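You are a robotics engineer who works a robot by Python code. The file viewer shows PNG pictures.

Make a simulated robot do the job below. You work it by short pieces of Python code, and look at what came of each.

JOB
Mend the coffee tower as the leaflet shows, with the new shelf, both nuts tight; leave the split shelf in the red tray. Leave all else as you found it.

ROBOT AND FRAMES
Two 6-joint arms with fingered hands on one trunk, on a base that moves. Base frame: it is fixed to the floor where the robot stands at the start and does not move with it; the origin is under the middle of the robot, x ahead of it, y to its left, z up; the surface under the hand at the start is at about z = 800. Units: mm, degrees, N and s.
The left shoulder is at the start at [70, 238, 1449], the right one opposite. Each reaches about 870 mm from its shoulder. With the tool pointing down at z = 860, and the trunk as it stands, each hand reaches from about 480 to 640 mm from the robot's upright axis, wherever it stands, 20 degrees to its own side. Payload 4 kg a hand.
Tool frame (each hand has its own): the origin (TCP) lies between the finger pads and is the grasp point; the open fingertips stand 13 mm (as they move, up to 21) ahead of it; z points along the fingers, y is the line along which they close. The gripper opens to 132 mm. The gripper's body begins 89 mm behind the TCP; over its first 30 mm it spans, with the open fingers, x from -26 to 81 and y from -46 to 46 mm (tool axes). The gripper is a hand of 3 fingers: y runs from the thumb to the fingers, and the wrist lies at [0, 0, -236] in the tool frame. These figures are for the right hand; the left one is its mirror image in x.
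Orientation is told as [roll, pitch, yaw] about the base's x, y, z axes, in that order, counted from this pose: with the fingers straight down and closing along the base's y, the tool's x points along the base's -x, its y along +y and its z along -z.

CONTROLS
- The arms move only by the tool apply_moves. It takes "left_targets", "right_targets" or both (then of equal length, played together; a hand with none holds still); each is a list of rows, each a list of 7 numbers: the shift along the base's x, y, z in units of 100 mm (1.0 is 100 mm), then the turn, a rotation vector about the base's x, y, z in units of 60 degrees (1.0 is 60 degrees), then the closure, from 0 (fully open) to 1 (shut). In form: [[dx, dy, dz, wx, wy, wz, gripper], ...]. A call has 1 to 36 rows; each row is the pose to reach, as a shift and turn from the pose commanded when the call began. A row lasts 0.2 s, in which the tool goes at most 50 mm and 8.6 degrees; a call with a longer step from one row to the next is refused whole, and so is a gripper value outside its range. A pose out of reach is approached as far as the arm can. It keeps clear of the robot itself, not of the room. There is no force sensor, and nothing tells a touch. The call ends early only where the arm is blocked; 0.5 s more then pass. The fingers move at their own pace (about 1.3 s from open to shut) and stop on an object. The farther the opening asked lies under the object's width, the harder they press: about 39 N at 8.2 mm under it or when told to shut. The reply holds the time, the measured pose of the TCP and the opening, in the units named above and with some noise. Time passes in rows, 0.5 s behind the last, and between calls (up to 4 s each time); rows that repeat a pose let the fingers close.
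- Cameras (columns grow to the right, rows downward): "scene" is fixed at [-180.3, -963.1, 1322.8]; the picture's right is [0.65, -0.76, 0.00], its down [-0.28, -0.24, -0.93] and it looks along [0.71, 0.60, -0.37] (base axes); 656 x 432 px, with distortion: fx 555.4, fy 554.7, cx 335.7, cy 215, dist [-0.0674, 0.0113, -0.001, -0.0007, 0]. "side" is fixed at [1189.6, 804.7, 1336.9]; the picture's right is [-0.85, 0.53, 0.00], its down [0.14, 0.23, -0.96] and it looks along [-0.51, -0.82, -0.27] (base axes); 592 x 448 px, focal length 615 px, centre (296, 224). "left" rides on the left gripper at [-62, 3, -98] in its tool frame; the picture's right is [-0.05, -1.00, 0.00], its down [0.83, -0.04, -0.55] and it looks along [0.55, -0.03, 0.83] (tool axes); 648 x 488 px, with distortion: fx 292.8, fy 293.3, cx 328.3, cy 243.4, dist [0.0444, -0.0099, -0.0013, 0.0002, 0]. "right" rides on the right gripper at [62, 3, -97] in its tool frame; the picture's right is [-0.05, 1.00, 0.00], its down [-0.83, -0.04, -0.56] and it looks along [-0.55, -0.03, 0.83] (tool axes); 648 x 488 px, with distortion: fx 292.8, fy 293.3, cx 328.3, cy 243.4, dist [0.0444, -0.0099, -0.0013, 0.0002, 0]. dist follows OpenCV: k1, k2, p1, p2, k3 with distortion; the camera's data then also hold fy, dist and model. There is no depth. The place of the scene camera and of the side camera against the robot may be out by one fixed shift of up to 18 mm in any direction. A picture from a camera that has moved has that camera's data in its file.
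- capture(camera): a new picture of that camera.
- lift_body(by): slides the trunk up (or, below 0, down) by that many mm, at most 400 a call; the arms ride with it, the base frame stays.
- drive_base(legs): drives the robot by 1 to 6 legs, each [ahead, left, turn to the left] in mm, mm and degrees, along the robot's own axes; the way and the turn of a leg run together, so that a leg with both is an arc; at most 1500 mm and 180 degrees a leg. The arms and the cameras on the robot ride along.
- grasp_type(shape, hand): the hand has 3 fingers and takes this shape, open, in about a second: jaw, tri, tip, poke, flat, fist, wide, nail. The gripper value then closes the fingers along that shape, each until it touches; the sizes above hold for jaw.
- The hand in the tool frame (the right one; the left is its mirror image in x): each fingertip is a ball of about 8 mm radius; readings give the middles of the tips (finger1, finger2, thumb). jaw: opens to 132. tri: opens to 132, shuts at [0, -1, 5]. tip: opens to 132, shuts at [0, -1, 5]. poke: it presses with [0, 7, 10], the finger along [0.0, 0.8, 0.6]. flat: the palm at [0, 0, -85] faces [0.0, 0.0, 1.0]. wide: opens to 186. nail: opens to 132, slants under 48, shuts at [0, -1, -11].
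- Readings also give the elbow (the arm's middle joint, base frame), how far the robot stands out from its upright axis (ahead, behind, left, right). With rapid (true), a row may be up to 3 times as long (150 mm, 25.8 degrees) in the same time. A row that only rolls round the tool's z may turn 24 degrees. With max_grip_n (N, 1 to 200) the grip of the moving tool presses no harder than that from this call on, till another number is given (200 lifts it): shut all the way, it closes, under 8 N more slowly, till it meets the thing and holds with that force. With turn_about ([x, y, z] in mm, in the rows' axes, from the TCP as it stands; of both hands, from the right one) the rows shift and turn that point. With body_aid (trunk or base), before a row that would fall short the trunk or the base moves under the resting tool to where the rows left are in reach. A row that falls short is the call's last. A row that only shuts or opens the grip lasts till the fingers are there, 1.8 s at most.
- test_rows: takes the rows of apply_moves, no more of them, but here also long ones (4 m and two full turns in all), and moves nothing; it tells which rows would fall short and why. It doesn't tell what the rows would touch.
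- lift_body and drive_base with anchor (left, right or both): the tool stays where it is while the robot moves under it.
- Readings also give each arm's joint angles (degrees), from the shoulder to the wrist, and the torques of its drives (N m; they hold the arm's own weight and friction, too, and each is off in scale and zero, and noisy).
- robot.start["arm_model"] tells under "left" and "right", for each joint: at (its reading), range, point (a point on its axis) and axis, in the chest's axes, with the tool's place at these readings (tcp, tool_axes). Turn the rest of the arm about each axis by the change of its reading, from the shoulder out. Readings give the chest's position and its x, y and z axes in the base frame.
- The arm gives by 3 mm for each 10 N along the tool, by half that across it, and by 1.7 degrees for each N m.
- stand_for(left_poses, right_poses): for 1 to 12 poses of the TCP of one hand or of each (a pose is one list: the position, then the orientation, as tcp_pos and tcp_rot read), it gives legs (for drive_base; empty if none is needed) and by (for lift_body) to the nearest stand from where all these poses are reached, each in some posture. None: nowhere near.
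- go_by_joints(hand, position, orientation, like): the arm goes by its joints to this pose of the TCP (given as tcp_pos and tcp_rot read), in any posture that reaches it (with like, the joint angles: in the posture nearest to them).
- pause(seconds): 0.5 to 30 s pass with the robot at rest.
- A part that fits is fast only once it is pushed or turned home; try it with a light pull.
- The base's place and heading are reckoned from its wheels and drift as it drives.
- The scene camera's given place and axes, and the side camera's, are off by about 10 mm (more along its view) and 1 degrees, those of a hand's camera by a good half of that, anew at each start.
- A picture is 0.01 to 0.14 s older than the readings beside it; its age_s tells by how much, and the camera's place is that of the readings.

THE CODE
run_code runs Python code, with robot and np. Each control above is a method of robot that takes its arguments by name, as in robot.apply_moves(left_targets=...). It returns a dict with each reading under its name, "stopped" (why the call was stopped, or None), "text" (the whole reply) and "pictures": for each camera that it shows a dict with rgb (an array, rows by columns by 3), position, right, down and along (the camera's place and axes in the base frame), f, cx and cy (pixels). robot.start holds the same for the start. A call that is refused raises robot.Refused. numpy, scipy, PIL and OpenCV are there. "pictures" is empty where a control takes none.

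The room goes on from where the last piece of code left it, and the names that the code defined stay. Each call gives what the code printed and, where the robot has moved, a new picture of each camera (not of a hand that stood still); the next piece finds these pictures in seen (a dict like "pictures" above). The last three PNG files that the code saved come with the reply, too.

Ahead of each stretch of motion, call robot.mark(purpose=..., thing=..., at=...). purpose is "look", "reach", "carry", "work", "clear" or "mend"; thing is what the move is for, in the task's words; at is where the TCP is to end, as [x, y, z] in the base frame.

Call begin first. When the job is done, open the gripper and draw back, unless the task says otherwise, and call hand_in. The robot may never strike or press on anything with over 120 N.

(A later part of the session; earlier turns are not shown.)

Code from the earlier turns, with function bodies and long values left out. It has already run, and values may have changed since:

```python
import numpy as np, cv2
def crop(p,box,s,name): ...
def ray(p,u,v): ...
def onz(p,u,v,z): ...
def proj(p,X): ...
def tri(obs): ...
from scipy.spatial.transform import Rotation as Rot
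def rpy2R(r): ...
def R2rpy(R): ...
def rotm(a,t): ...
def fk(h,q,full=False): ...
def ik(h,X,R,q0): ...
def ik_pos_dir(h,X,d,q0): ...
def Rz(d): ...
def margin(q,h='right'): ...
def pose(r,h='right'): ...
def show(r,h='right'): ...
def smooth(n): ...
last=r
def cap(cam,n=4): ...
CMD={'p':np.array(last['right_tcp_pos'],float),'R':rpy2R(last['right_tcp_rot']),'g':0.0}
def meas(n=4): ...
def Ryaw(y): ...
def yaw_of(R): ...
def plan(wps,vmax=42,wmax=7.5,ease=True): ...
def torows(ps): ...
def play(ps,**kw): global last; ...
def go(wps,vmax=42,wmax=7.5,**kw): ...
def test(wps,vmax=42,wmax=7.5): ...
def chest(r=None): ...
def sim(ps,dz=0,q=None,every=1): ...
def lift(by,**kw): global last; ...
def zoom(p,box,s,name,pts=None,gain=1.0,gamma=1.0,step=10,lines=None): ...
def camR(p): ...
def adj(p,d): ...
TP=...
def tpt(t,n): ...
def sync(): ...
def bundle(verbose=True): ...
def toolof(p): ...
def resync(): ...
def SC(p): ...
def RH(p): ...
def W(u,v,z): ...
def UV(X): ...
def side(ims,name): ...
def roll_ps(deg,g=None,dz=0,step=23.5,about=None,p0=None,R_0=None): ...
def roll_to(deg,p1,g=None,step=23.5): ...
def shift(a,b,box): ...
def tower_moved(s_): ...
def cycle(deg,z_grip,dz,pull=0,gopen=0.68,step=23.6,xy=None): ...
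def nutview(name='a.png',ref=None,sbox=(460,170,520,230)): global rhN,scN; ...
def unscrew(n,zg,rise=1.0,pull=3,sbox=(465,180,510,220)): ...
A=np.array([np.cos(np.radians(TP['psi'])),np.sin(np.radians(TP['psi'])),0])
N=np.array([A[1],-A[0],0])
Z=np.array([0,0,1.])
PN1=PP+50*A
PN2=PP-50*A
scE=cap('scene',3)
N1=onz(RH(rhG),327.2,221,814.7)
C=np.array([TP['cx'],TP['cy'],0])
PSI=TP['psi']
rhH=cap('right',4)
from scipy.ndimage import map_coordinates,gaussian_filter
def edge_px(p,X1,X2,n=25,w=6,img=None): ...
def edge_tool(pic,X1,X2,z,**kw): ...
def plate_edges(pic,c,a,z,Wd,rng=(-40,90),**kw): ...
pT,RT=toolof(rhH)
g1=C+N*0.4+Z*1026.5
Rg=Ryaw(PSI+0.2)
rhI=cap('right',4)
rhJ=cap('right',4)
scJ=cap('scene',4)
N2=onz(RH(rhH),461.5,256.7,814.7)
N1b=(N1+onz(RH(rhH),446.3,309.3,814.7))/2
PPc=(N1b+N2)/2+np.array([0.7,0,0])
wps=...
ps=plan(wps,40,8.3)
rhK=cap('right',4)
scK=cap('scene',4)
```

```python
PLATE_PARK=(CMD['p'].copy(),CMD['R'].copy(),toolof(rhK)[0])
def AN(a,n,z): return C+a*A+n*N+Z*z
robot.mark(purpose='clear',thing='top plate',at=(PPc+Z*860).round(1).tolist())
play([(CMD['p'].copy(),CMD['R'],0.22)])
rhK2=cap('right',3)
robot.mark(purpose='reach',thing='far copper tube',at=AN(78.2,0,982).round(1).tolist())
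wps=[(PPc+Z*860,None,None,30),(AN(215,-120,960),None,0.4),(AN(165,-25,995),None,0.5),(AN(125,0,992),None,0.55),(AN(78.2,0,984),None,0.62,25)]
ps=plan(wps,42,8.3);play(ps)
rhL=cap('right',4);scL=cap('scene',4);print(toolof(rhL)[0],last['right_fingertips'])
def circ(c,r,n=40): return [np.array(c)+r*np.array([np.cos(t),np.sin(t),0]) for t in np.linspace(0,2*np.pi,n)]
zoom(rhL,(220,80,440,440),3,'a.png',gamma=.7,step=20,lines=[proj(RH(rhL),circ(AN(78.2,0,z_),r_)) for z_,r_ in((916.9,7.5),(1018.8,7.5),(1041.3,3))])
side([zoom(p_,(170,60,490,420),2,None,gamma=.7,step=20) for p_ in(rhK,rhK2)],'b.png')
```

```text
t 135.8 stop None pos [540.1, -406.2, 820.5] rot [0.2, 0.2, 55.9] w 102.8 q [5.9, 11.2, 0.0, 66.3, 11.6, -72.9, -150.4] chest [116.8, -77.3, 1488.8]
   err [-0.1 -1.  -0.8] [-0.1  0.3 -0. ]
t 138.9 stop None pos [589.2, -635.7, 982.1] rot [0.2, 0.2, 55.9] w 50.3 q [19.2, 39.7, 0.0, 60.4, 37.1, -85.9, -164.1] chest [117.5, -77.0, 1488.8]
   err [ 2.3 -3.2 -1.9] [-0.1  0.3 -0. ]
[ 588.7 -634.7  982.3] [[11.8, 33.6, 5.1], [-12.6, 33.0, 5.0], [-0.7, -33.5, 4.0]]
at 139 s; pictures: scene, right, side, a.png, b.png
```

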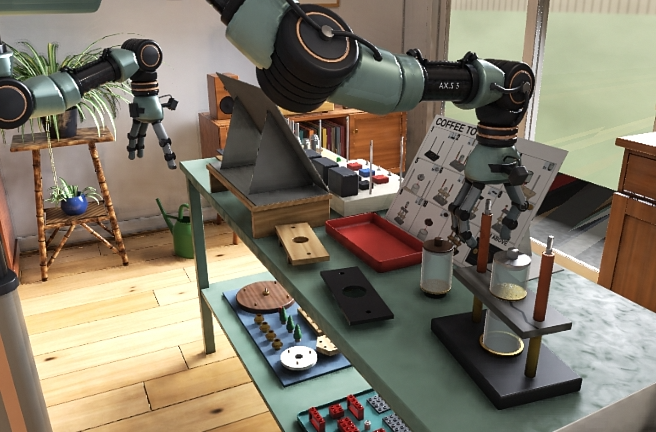

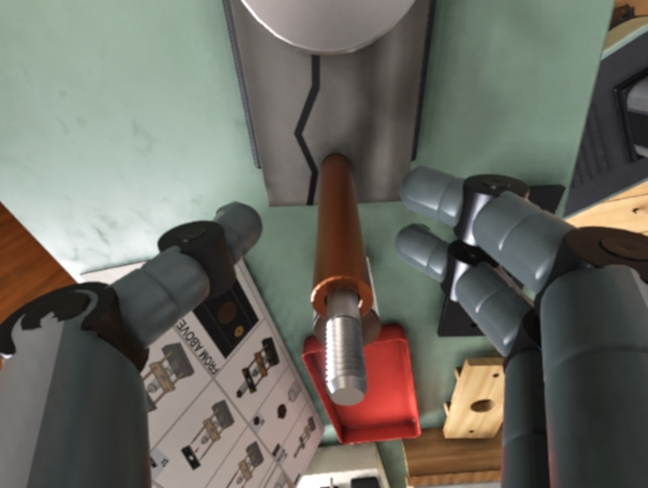

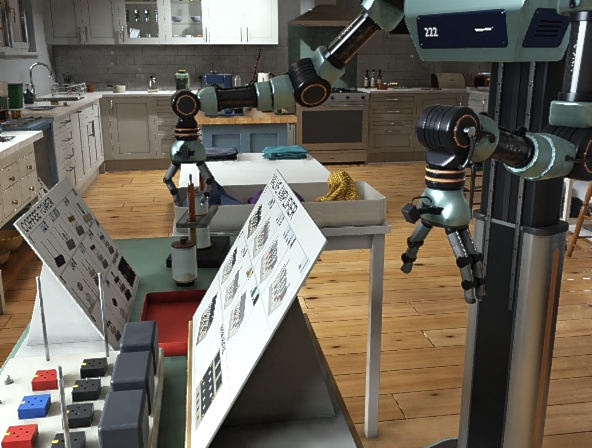

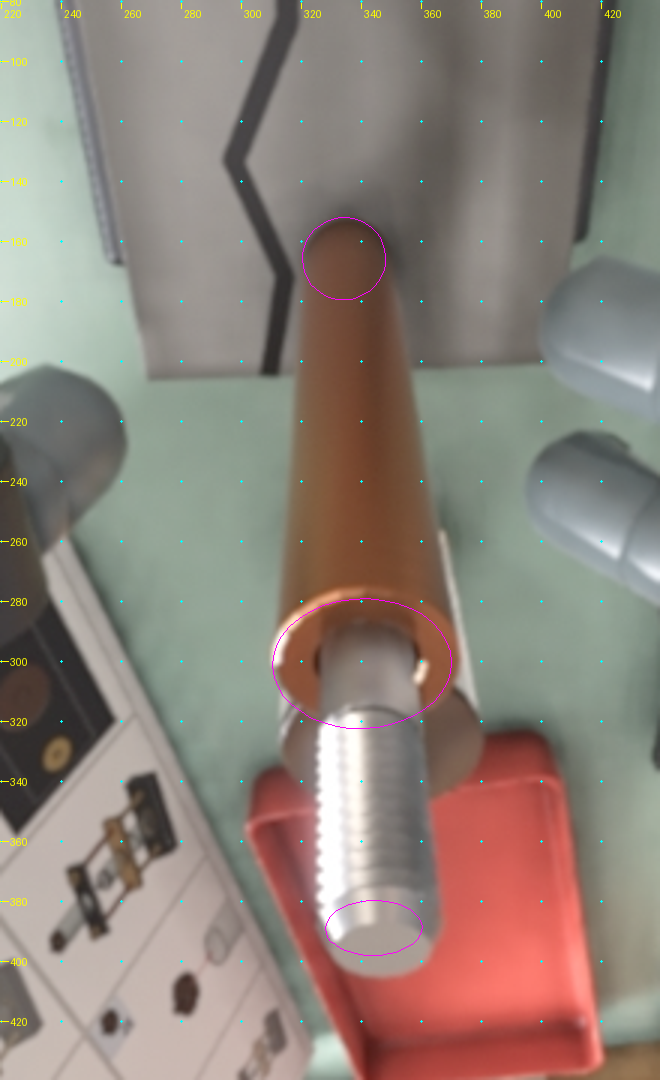

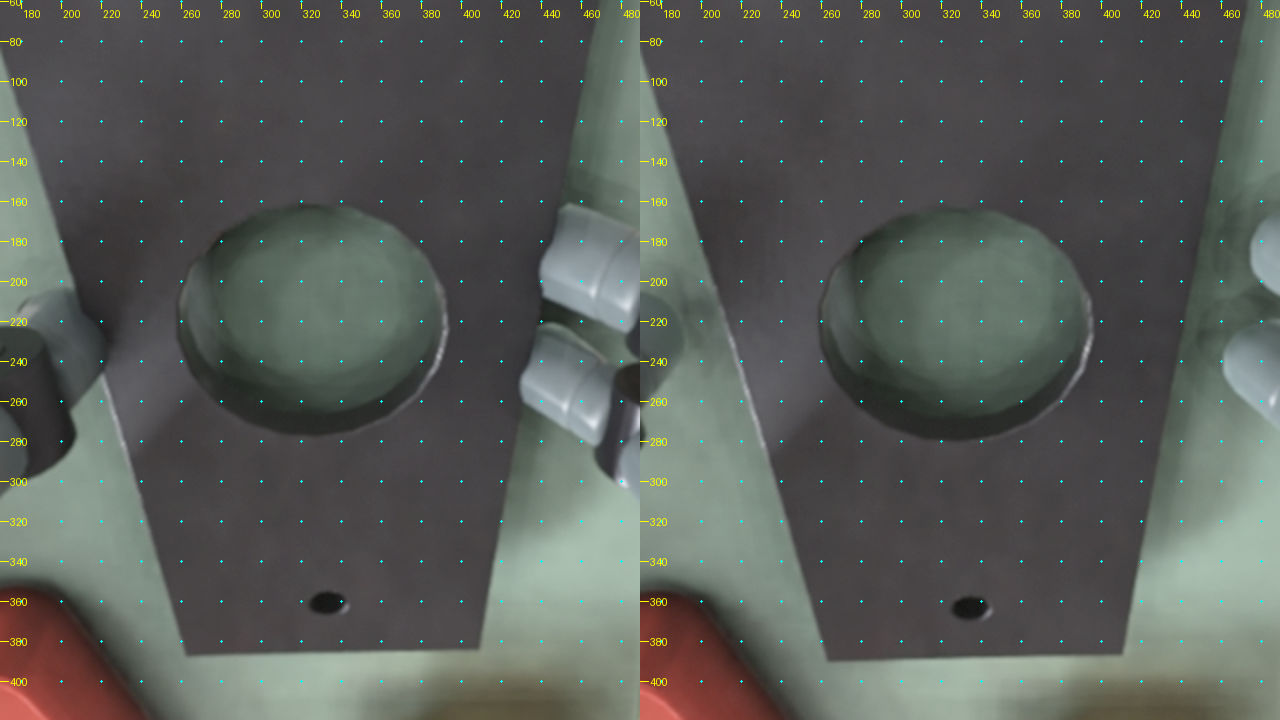

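```python
def intool(pic,u,v,z):
    pT,RT=toolof(pic);return RT.T@(onz(RH(pic),u,v,z)-pT)
print(intool(rhL,341.3,297.8,1018.8),intool(rhL,334.5,166.5,916.9),intool(rhL,346,396,1041.3),intool(rhL,346,396,1042.5))
pT,RT=toolof(rhL)
g1=CMD['p']+RT@np.array([0.2,2.0,0]);g1[2]=983
play([(g1,CMD['R'],0.72),(g1,CMD['R'],1.0)],max_grip_n=12)
rhM=cap('right',4);scM=cap('scene',3);print(toolof(rhM)[0],last['right_fingertips'],last['right_joint torques'])
zoom(rhM,(220,80,440,440),3,'a.png',gamma=.7,step=20,lines=[proj(RH(rhM),circ(AN(78.2,0,z_),r_)) for z_,r_ in((916.9,7.5),(1018.8,7.5),(1041.3,3))])
```

```text
[  0.8   3.1 -36.5] [-1.3  2.6 65.4] [ -2.8   3.2 -59. ] [ -0.7   3.2 -60.2]
t 141.2 stop None pos [584.1, -632.4, 981.2] rot [0.2, 0.2, 55.9] w 4.7 q [18.2, 39.9, 0.0, 61.7, 37.6, -86.1, -163.5] chest [117.5, -76.8, 1488.8]
   err [-1.1 -0.8 -1.8] [-0.1  0.3 -0. ]
[ 585.2 -631.7  981.3] [[11.9, 8.8, 6.0], [-11.5, 8.6, 6.0], [0.1, -16.5, 4.9]] [6.77, 12.14, -1.42, 3.77, -0.18, 0.11, 0.04]
at 141 s; pictures: scene, right, side, a.png
```

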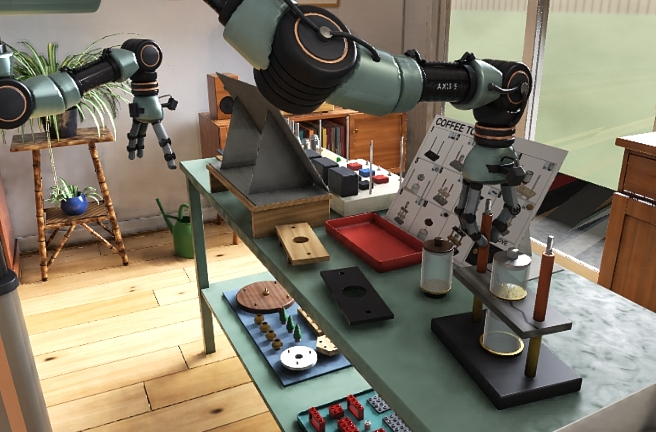

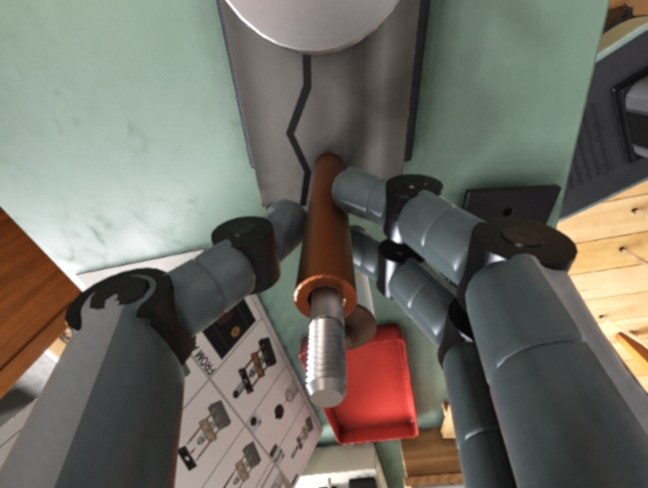

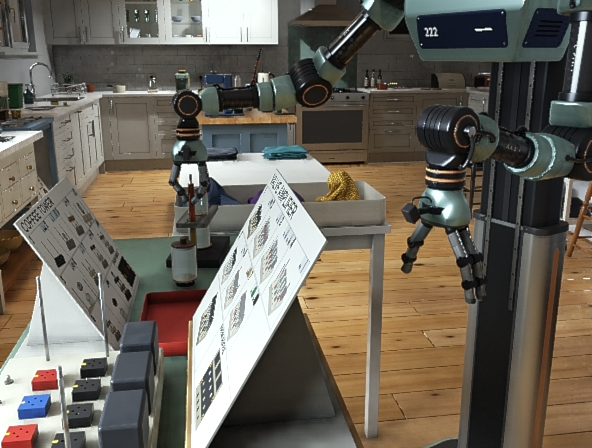

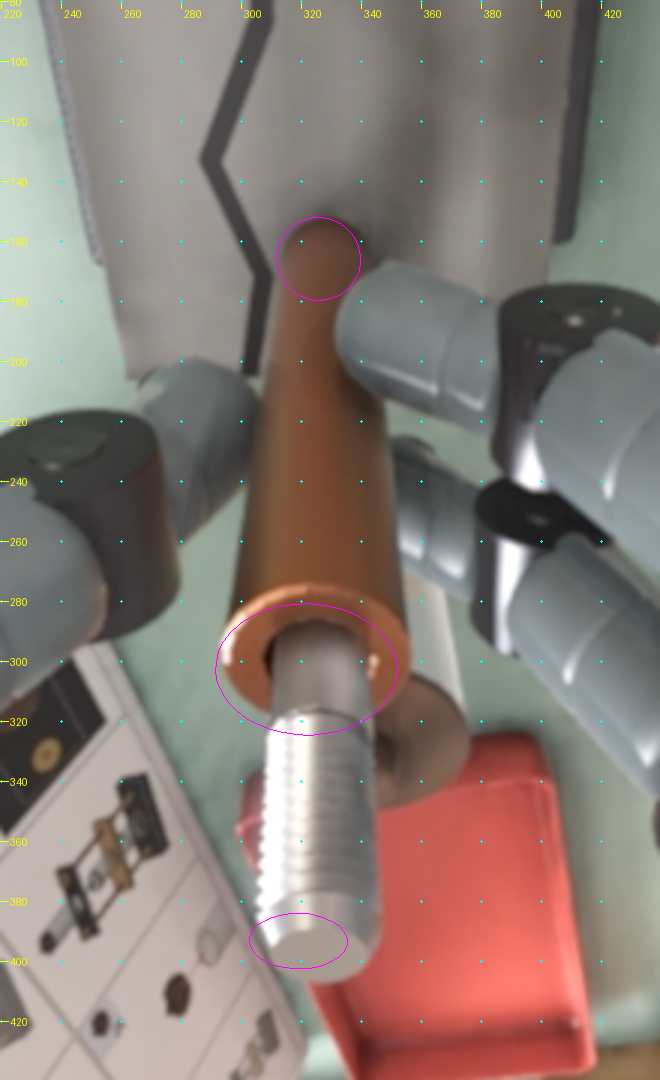

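```python
TUBEL_GRIP=(g1.copy(),CMD['R'].copy(),toolof(rhM)[0])
robot.mark(purpose='carry',thing='far copper tube, off its rod',at=(g1+Z*134).round(1).tolist())
go([(g1+Z*134,None,None)],15)
rhO=cap('right',4);scO=cap('scene',4);print(toolof(rhO)[0],last['right_fingertips'])
side([zoom(p_,(260,100,400,360),4,None,gamma=.7,step=20) for p_ in(rhM,rhO)],'a.png')
zoom(scO,(450,80,550,240),7,'b.png',gamma=.7,lines=[proj(SC(scO),[AN(78.2,0,z_) for z_ in(1000,1160)])]);tower_moved(scO)
```

```text
t 143.6 stop None pos [587.1, -633.8, 1119.3] rot [0.2, 0.2, 55.9] w 4.6 q [18.5, 51.7, 0.0, 79.8, 49.4, -102.1, -154.0] chest [117.6, -77.3, 1488.8]
   err [ 1.9 -2.2  2.3] [-0.1  0.3 -0. ]
[ 586.3 -632.  1118.8] [[12.3, 8.9, 5.6], [-11.9, 3.9, 5.3], [0.2, -13.9, 4.0]]
base corners shift px [[-0.07000000029802322, -0.07999999821186066], [-0.11999999731779099, -0.009999999776482582], [0.14000000059604645, -0.03999999910593033]]
at 144 s; pictures: scene, right, side, a.png, b.png
```

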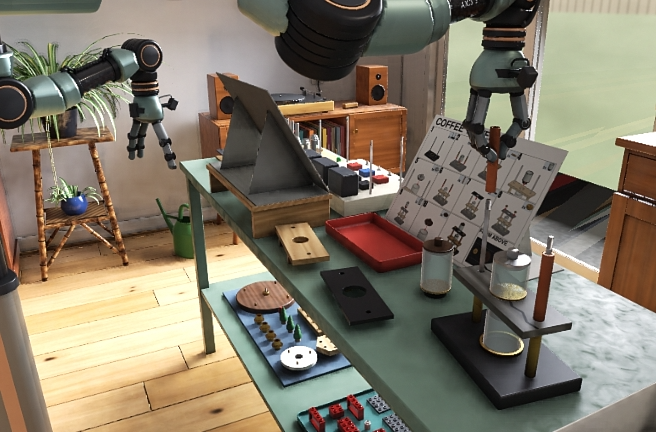

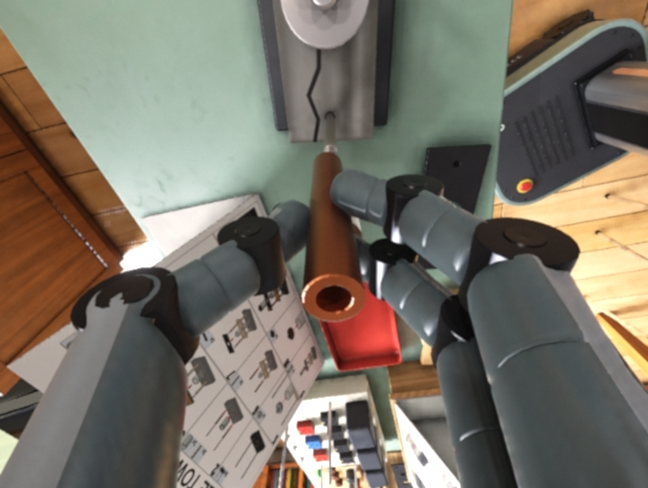

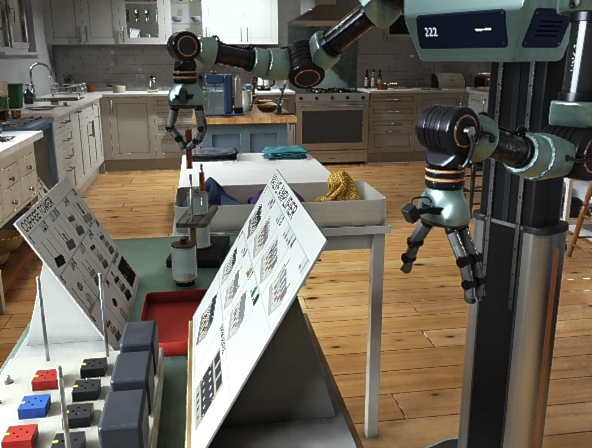

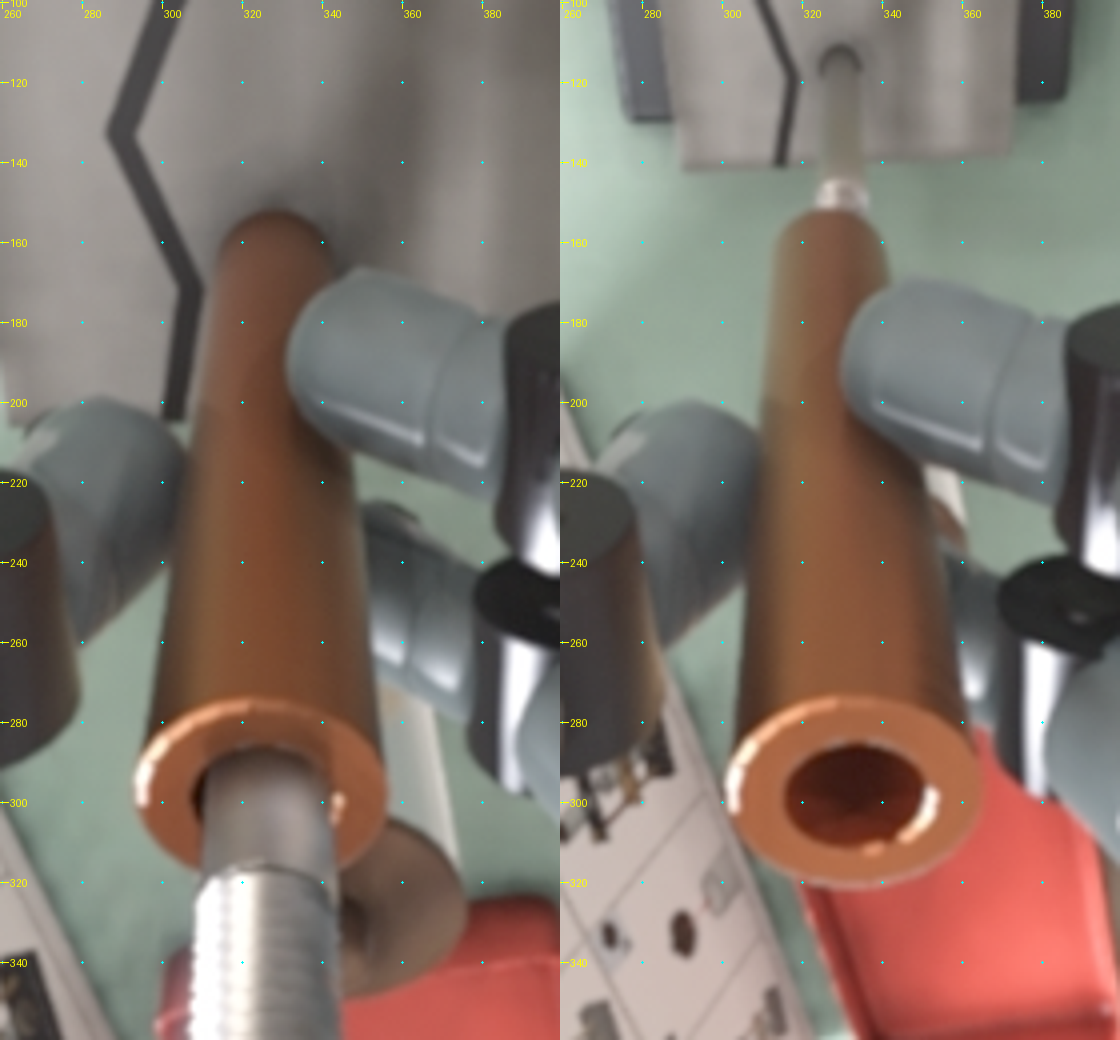

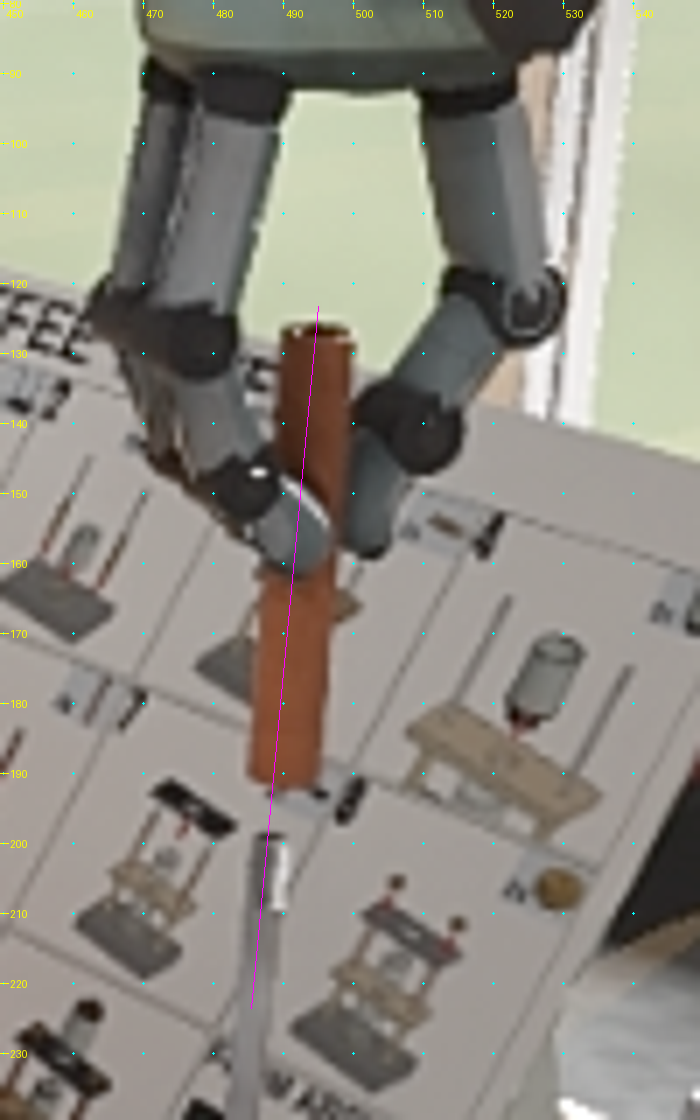

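```python
T1=(160,-80);T2=(80,-132)
robot.mark(purpose='carry',thing='far copper tube, to stand on the table',at=AN(*T1,864).round(1).tolist())
wps=[(AN(105,-28,1116),None,None,30),(AN(145,-68,1050),None,None),(AN(*T1,960),None,None),(AN(*T1,882),None,None,32),(AN(*T1,863),None,None,6)]
ps=plan(wps,40,8.3);q=sim(ps,every=4);play(ps)
rhP=cap('right',4);scP=cap('scene',4);print(toolof(rhP)[0],last['right_fingertips'],last['right_joint torques'])
side([zoom(p_,(260,100,400,360),4,None,gamma=.7,step=20) for p_ in(rhO,rhP)],'a.png')
u,v=proj(SC(scP),AN(*T1,860))[0].astype(int)
zoom(scP,(u-45,v-60,u+45,v+60),8,'b.png',gamma=.7,lines=[proj(SC(scP),[AN(*T1,z_) for z_ in(800.6,903)])])
```

```text
0 [ 582.8 -617.6 1116.6] 56 [  17.3   50.9   82.    49.3 -102.2 -152.2] 0.0
4 [ 567.8 -532.2 1017.7] 56 [   8.3   37.4   87.7   37.3  -96.5 -147.2] 0.0
8 [ 566.9 -519.9  886.4] 56 [  11.1   25.7   65.    25.7  -78.6 -156.6] 0.0
12 [ 566.9 -519.9  863. ] 56 [  13.    24.1   58.7   24.4  -74.3 -158.6] 0.0
t 147.3 stop None pos [565.6, -520.8, 864.4] rot [0.2, 0.2, 55.9] w 4.5 q [12.3, 24.4, 0.0, 59.9, 24.6, -75.0, -158.1] chest [117.6, -76.6, 1488.8]
   err [-1.3 -0.9  1.4] [-0.1  0.3 -0. ]
[ 567.  -521.7  865.2] [[12.5, 7.7, 5.0], [-11.9, 3.9, 5.3], [0.2, -13.9, 4.0]] [5.86, 8.9, -1.39, 4.05, -0.04, 0.16, -0.01]
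at 147 s; pictures: scene, right, side, a.png, b.png
```

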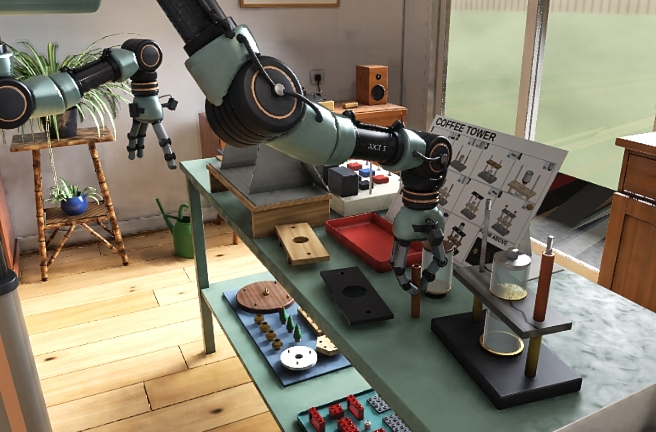

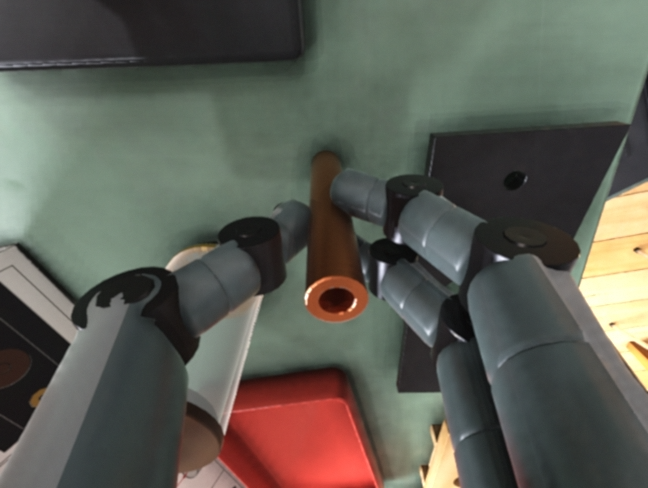

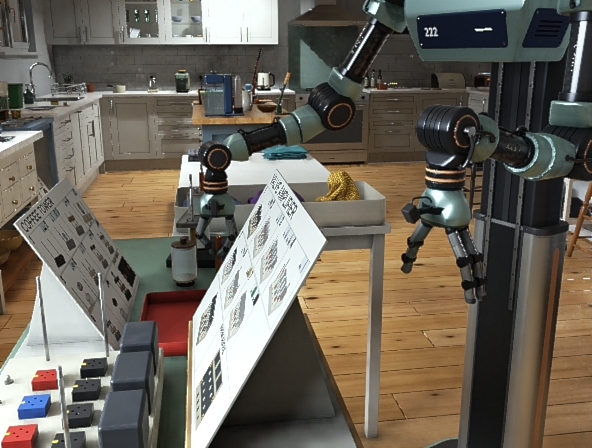

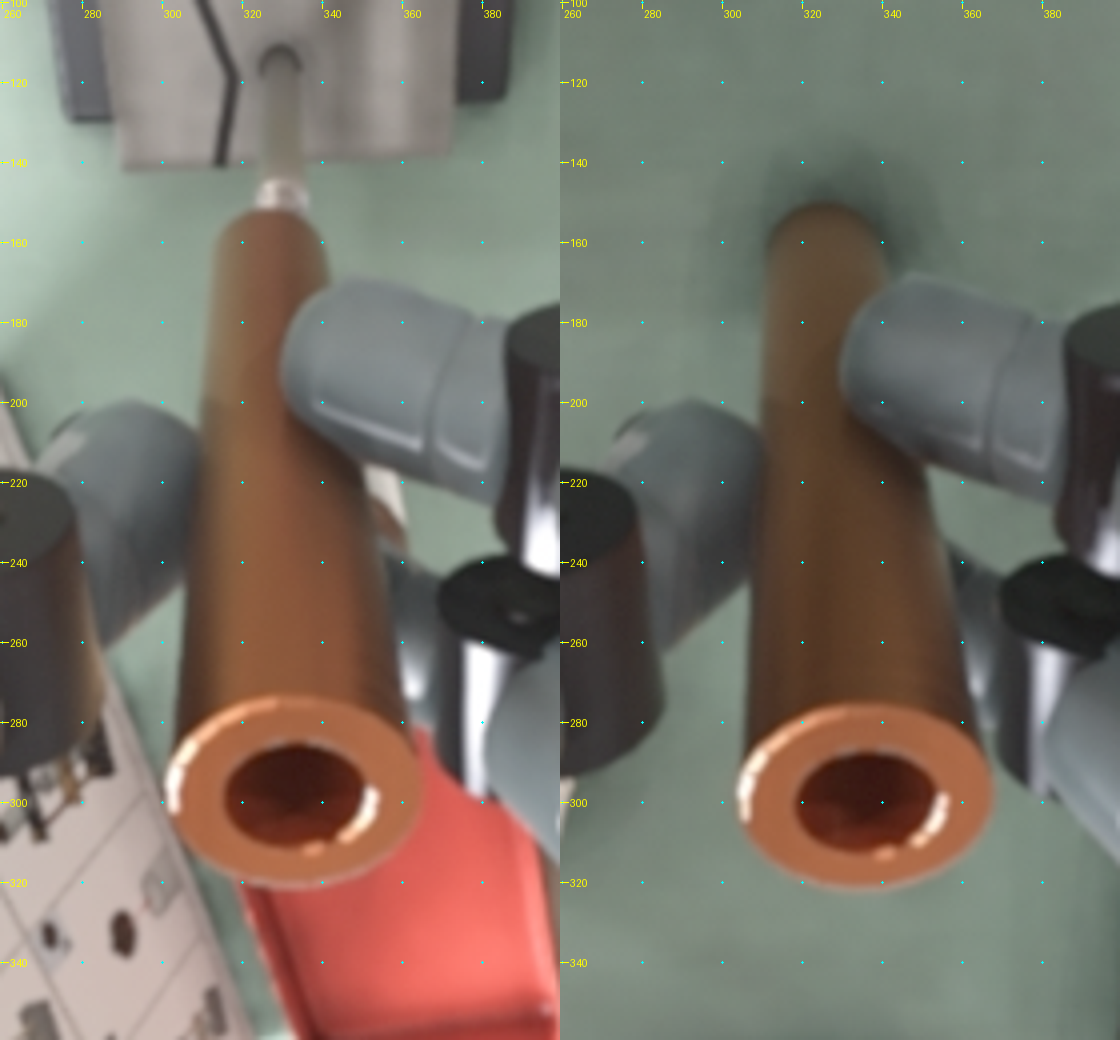

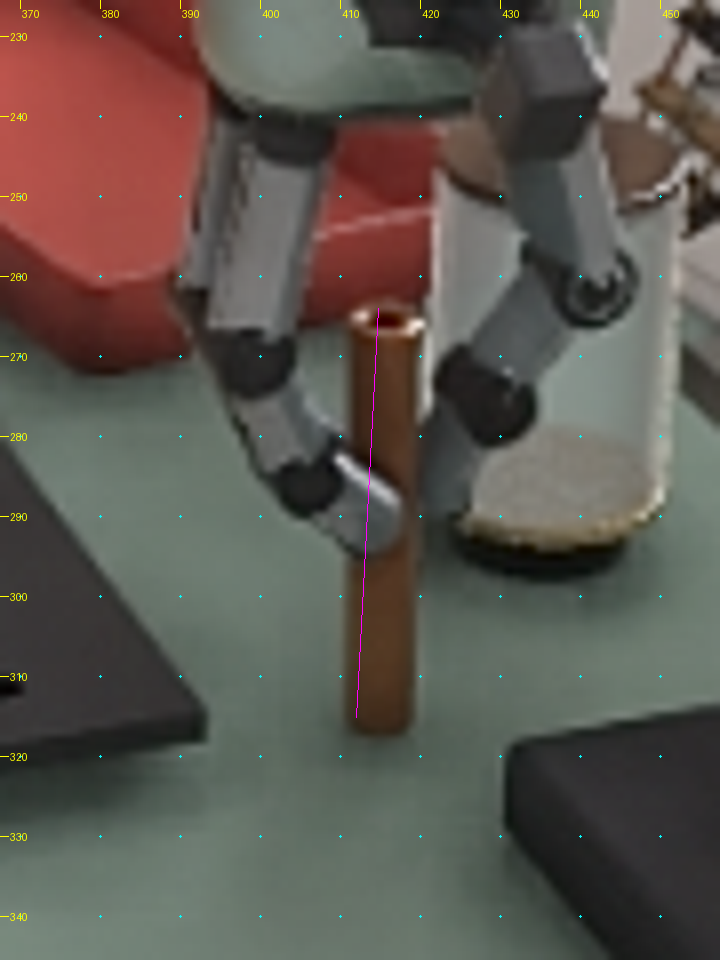

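```python
def toolplane(pic,u,v,zt):
    pT,RT=toolof(pic);o,d=ray(RH(pic),u,v);o=RT.T@(o-pT);d=RT.T@d
    return o+d*(zt-o[2])/d[2]
for nm,pic,t_,b_ in(('on rod',rhM,(324.7,297.5),(327.3,166)),('lifted',rhO,(333,297.3),(327,165.5)),('table',rhP,(335.8,298.5),(326,164.3))):
    print(nm,toolplane(pic,*t_,-37.3),toolplane(pic,*b_,64.6))
tp,bt=toolplane(rhP,335.8,298.5,-37.3),toolplane(rhP,326,164.3,64.6)
ref=toolplane(rhM,327.3,166,64.6)-toolplane(rhM,324.7,297.5,-37.3)
def align(a,b):
    a=a/np.linalg.norm(a);b=b/np.linalg.norm(b);c=np.cross(a,b);s=np.linalg.norm(c)
    return Rot.from_rotvec(c/max(s,1e-12)*np.arcsin(s)).as_matrix()
Rc=align(CMD['R']@(bt-tp),CMD['R']@ref);print(np.degrees(Rot.from_matrix(Rc).as_rotvec()))
foot=CMD['p']+CMD['R']@bt
p2=foot+Rc@(CMD['p']-foot)+Z*0.7;R2=Rc@CMD['R']
robot.mark(purpose='clear',thing='far copper tube',at=p2.round(1).tolist())
play([(p2,R2,1.0),(p2,R2,0.92),(p2,R2,0.85),(p2,R2,0.78),(p2,R2,0.66)])
rhQ=cap('right',3);scQ=cap('scene',4)
zoom(rhQ,(240,100,420,360),4,'a.png',gamma=.7,step=20)
zoom(scQ,(u-45,v-60,u+45,v+60),8,'b.png',gamma=.7,lines=[proj(SC(scP),[AN(*T1,z_) for z_ in(800.6,903)])])
```

```text
on rod [  1.8  -1.  -37.3] [-0.6 -1.3 64.6]
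lifted [  1.8   1.1 -37.3] [-0.3 -1.4 64.6]
table [  1.4   1.8 -37.3] [ 0.4 -1.9 64.6]
[1.7 1.1 0. ]
t 149.6 stop None pos [566.8, -523.5, 866.9] rot [2.0, -0.6, 55.9] w 43.8 q [14.1, 24.9, 0.0, 57.3, 26.3, -75.8, -159.8] chest [117.5, -76.5, 1488.8]
   err [-1.3 -1.7  3.2] [-0.1  0.2 -0.1]
at 150 s; pictures: scene, right, side, a.png, b.png
```

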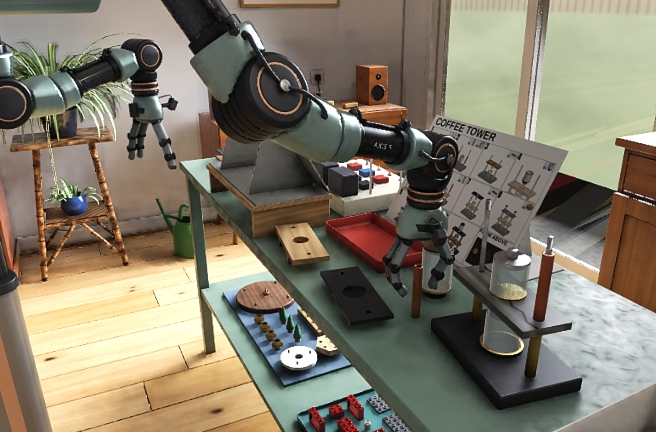

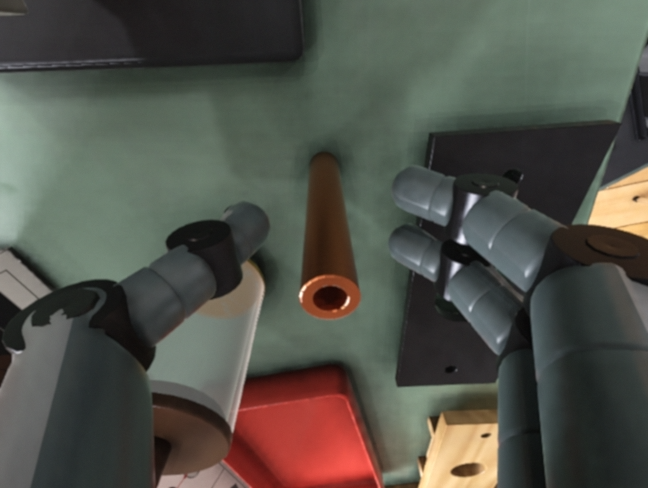

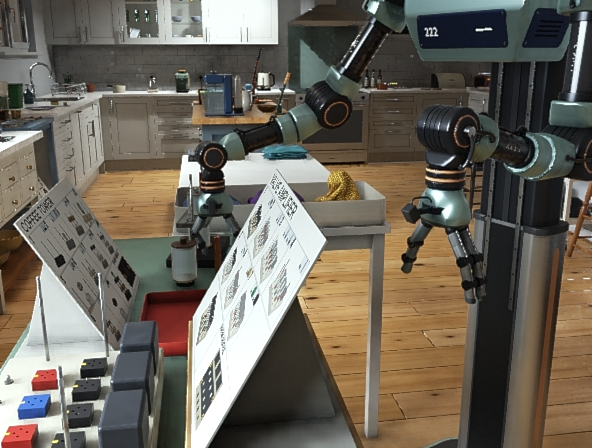

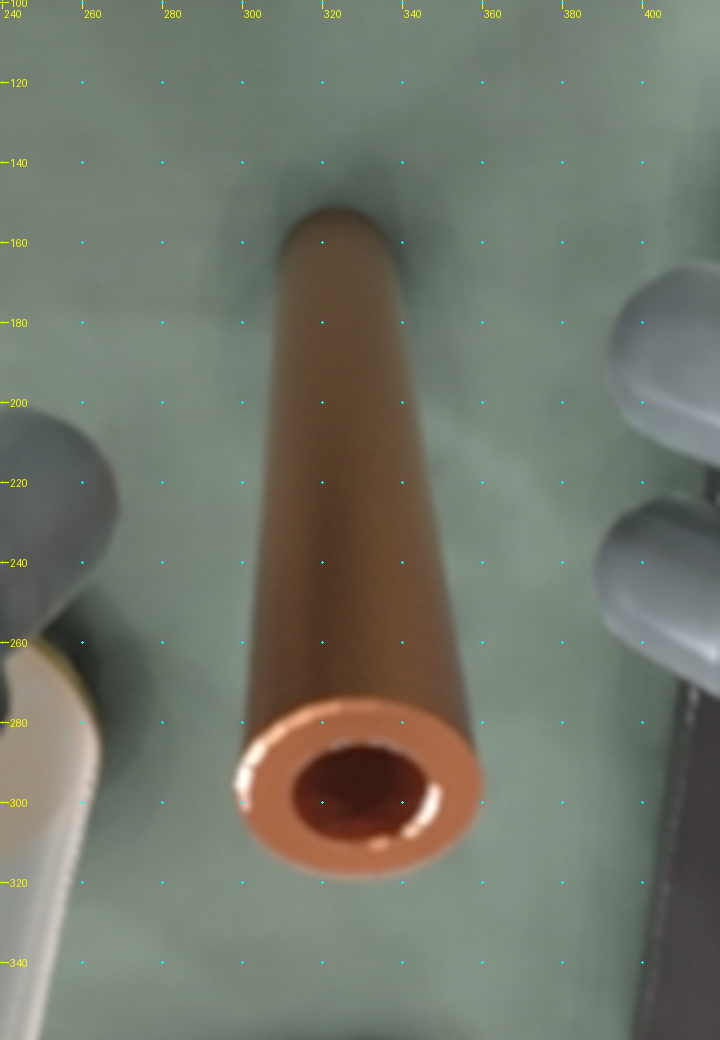

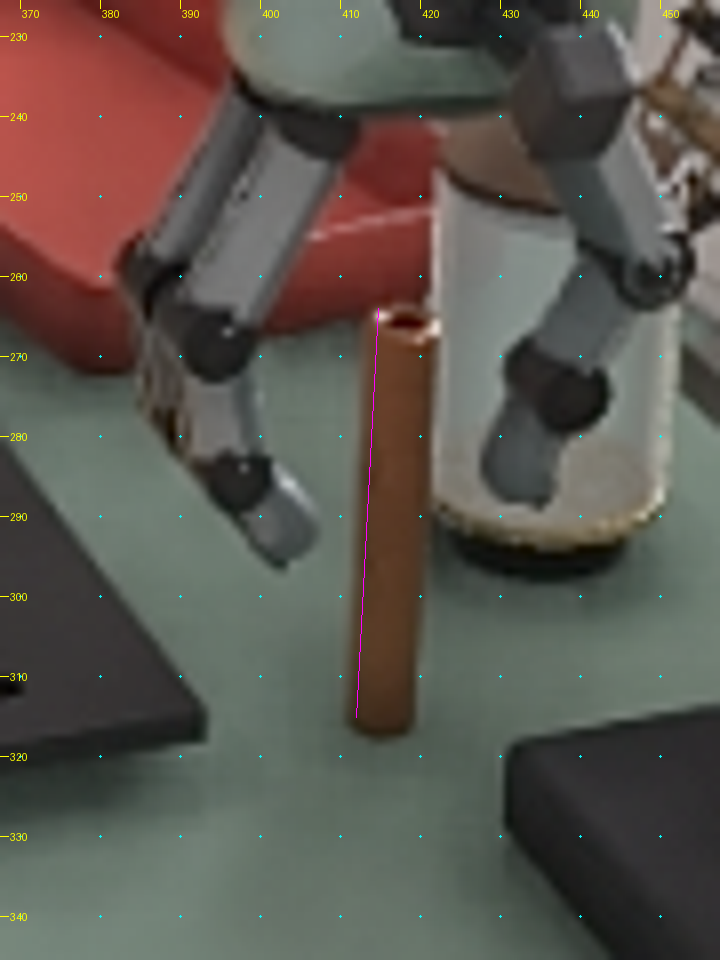

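```python
TUBE1=onz(RH(rhQ),329.3,296.5,902.5);print('tube1',TUBE1,onz(RH(rhQ),324,165,800.6))
robot.mark(purpose='reach',thing='near copper tube',at=AN(-78.2,0,983).round(1).tolist())
p=CMD['p'].copy()
wps=[(p+Z*62,Ryaw(55),0.62,30),(AN(130,-70,1030),Ryaw(48),0.6),(AN(60,-35,1072),Ryaw(42),None),(AN(-50,-3,1072),Ryaw(33),None),(AN(-78.2,0,1050),Ryaw(30),None,30),(AN(-78.2,0,1000),None,None,28),(AN(-78.2,0,984),None,0.62,10)]
ps=plan(wps,42,8.3);q=sim(ps,every=2)
```

```text
tube1 [ 567.7 -524.4  902.5] [ 568.8 -522.4  800.6]
0 [ 568.1 -521.8  877.8] 56 [  13.4   25.4   60.1   26.6  -77.4 -158.6] 0.0
2 [ 567.1 -524.9  937. ] 54 [   8.9   29.9   75.4   29.6  -86.3 -151.3] 0.0
4 [ 559.9 -545.6 1012.7] 49 [   6.8   39.7   86.9   39.5  -94.3 -141. ] 0.0
6 [ 551.1 -603.4 1058.8] 44 [   6.1   51.5   85.8   51.3  -93.5 -137.1] 0.0
8 [ 532.  -676.2 1072. ] 38 [   4.5   60.3   77.    60.1  -88.1 -139.1] 0.0
10 [ 508.3 -744.3 1065.4] 32 [   6.3   62.8   63.7   62.8  -84.1 -145.3] 0.0
12 [ 498.9 -761.8 1020.9] 30 [  10.8   57.5   53.    57.3  -80.3 -150.9] 0.0
14 [ 498.9 -761.8  988.7] 30 [  14.7   53.3   45.8   52.7  -77.3 -154.9] 0.0
15 [ 498.9 -761.8  984. ] 30 [  15.4   52.7   44.5   52.1  -76.7 -155.5] 0.0
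at 150 s; pictures: none, as the robot has not moved
```

```python
wps=[(p+Z*62,Ryaw(55),0.62,30),(AN(140,-72,1045),Ryaw(48),0.6),(AN(70,-42,1082),Ryaw(42),None),(AN(-55,-3,1078),Ryaw(33),None),(AN(-78.2,0,1058),Ryaw(30),None,25),(AN(-78.2,0,1000),None,None,28),(AN(-78.2,0,984),None,0.62,10)]
go(wps,42,8.3)
rhR=cap('right',4);print(toolof(rhR)[0],last['right_fingertips'])
zoom(rhR,(220,80,440,440),3,'a.png',gamma=.7,step=20,lines=[proj(RH(rhR),circ(AN(-78.2,0,z_),r_)) for z_,r_ in((916.9,7.5),(1018.8,7.5),(1041.3,3))])
```

```text
t 153.4 stop None pos [498.0, -764.1, 984.5] rot [0.1, 0.2, 29.9] w 50.2 q [13.6, 53.6, 0.0, 46.5, 53.3, -76.9, -154.5] chest [117.1, -77.4, 1488.8]
   err [-0.9 -2.3  0.5] [-0.   0.2 -0.1]
[ 497.7 -763.7  984.5] [[12.0, 33.2, 5.5], [-11.8, 32.7, 5.5], [0.1, -34.6, 4.2]]
at 153 s; pictures: scene, right, side, a.png
```

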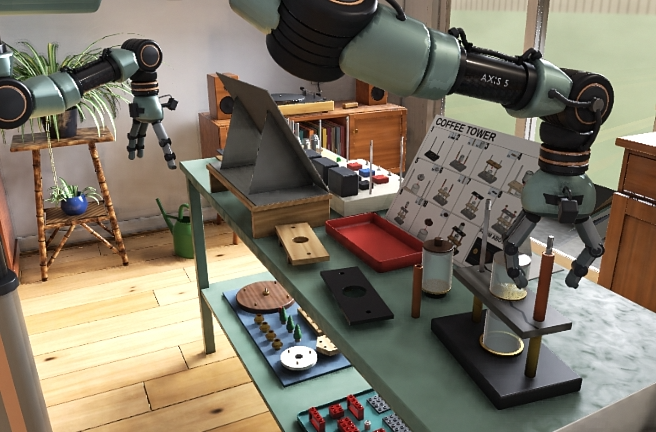

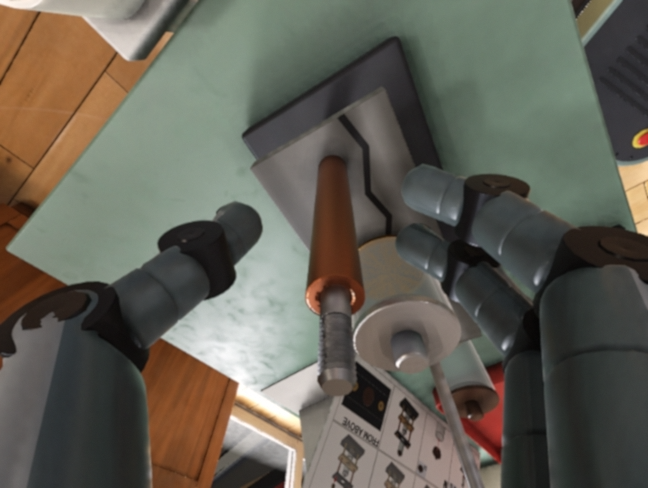

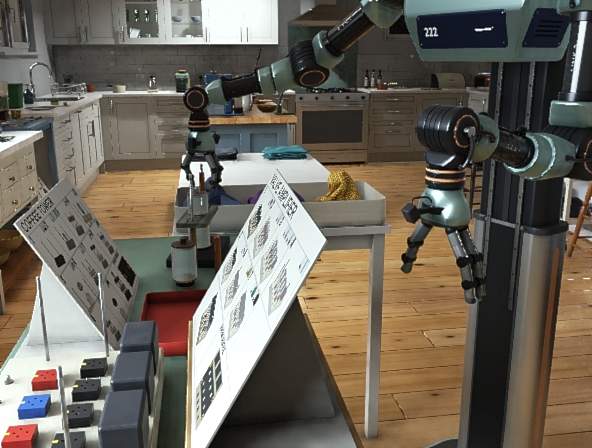

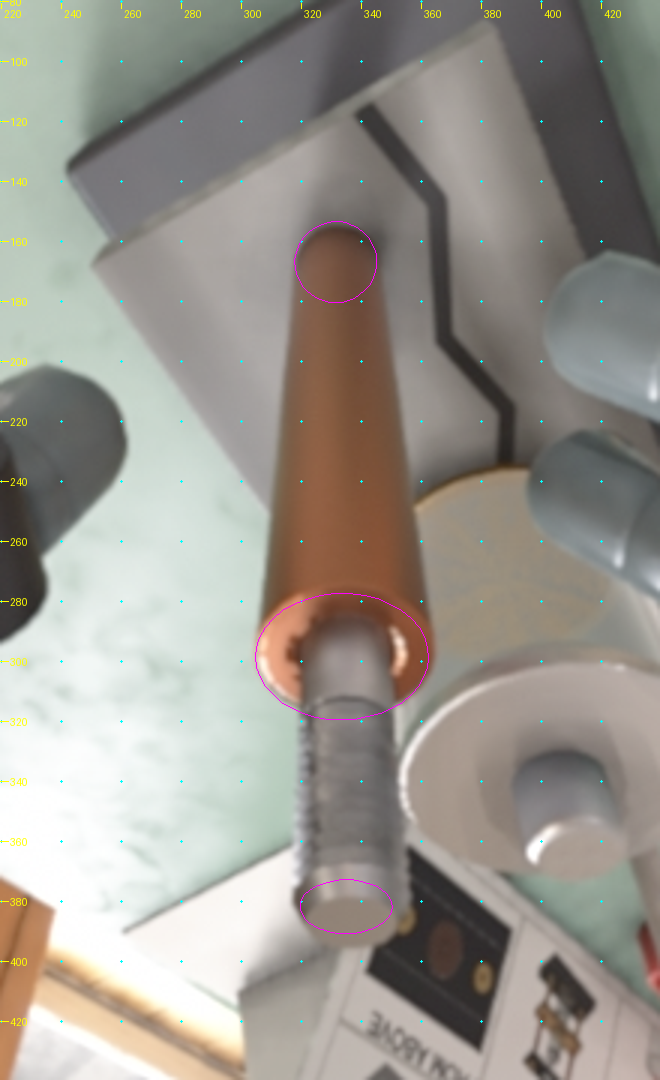

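```python
t_,b_=intool(rhR,334.5,296.5,1018.8),intool(rhR,331.3,168,916.9);print(t_,b_,intool(rhR,336.5,386.5,1042.3))
pT,RT=toolof(rhR)
g1=CMD['p']+RT@np.array([(0.6*t_[0]+.4*b_[0])*0.8,0.5,0]);g1[2]=983
play([(g1,CMD['R'],0.72),(g1,CMD['R'],1.0)],max_grip_n=10)
rhS=cap('right',3);print(toolof(rhS)[0],last['right_fingertips'])
TUBER_GRIP=(g1.copy(),CMD['R'].copy(),toolof(rhS)[0])
robot.mark(purpose='carry',thing='near copper tube, off its rod',at=(g1+Z*134).round(1).tolist())
go([(g1+Z*134,None,None)],15)
rhT=cap('right',4);scT=cap('scene',4);print(toolof(rhT)[0],last['right_fingertips'])
side([zoom(p_,(260,100,400,360),4,None,gamma=.7,step=20) for p_ in(rhS,rhT)],'a.png')
zoom(scT,(520,110,610,270),7,'b.png',gamma=.7,lines=[proj(SC(scO),[AN(-78.2,0,z_) for z_ in(1000,1160)])]);tower_moved(scT)
wps=[(AN(-10,-8,1118),None,None,35),(AN(45,-55,1085),None,None),(AN(75,-112,990),None,None),(AN(*T2,930),None,None),(AN(*T2,884),None,None,32),(AN(*T2,865),None,None,6)]
ps=plan(wps,40,8.3);q=sim(ps,every=1)
```

```text
[ -0.8   1.4 -34.3] [-2.8  0.8 67.6] [ -1.6   1.5 -57.8]
t 155.4 stop None pos [496.6, -763.1, 981.6] rot [0.0, 0.2, 29.9] w 6.9 q [13.8, 53.3, 0.0, 46.3, 53.0, -76.8, -154.5] chest [117.1, -77.4, 1488.8]
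   err [-3.2 -2.4 -1.4] [-0.1  0.2 -0.1]
[ 498.4 -762.5  983.6] [[12.0, 9.1, 5.7], [-12.1, 10.5, 6.4], [0.4, -15.1, 4.2]]
t 158.4 stop None pos [498.8, -764.0, 1119.9] rot [0.1, 0.2, 30.0] w 5.2 q [-0.4, 73.8, 0.0, 67.9, 74.9, -83.7, -141.1] chest [116.8, -78.5, 1489.8]
   err [-1.  -3.3  2.9] [-0.   0.2 -0. ]
[ 498.6 -762.  1120.6] [[11.0, 8.3, 2.8], [-12.1, 10.5, 6.4], [-0.1, -11.6, 4.0]]
base corners shift px [[-0.05999999865889549, -0.03999999910593033], [-0.10000000149011612, 0.0], [0.27000001072883606, 0.009999999776482582]]
0 [ 507.8 -745.2 1117.3] 30 [   2.8   70.6   69.6   70.8  -86.  -139.1] 0.0
1 [ 523.8 -714.2 1117.8] 30 [   4.8   67.8   74.5   67.3  -88.8 -134.2] 0.0
2 [ 528.4 -680.3 1108.5] 30 [   2.5   66.4   80.7   66.3  -88.8 -128.4] 0.0
3 [ 524.5 -644.2 1092. ] 30 [  -1.6   65.3   87.4   65.4  -87.3 -122.2] 0.0
4 [ 516.7 -617.6 1065.8] 30 [  -4.7   62.3   91.1   62.2  -85.8 -118.9] 0.0
5 [ 506.2 -597.8 1032.8] 30 [  -7.3   57.9   92.6   57.6  -84.1 -117.7] 0.0
6 [ 495.7 -578.   999.8] 30 [  -9.    52.6   93.1   52.3  -82.9 -117.4] 0.0
7 [ 486.5 -565.3  963.4] 30 [  -9.6   46.9   90.9   46.8  -81.  -119.2] 0.0
8 [ 478.8 -556.8  926.3] 30 [  -9.4   41.5   86.8   41.9  -78.3 -122. ] 0.0
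9 [ 478.8 -556.8  894.4] 30 [  -7.1   37.3   80.4   38.4  -75.3 -125.9] 0.0
10 [ 478.8 -556.8  880. ] 30 [  -5.9   35.5   77.2   37.   -73.7 -127.6] 0.0
11 [ 478.8 -556.8  874. ] 30 [  -5.4   34.8   75.8   36.5  -73.  -128.3] 0.0
12 [ 478.8 -556.8  868. ] 30 [  -4.9   34.1   74.4   35.9  -72.3 -129. ] 0.0
13 [ 478.8 -556.8  865. ] 30 [  -4.6   33.8   73.6   35.7  -71.9 -129.4] 0.0
at 158 s; pictures: scene, right, side, a.png, b.png
```

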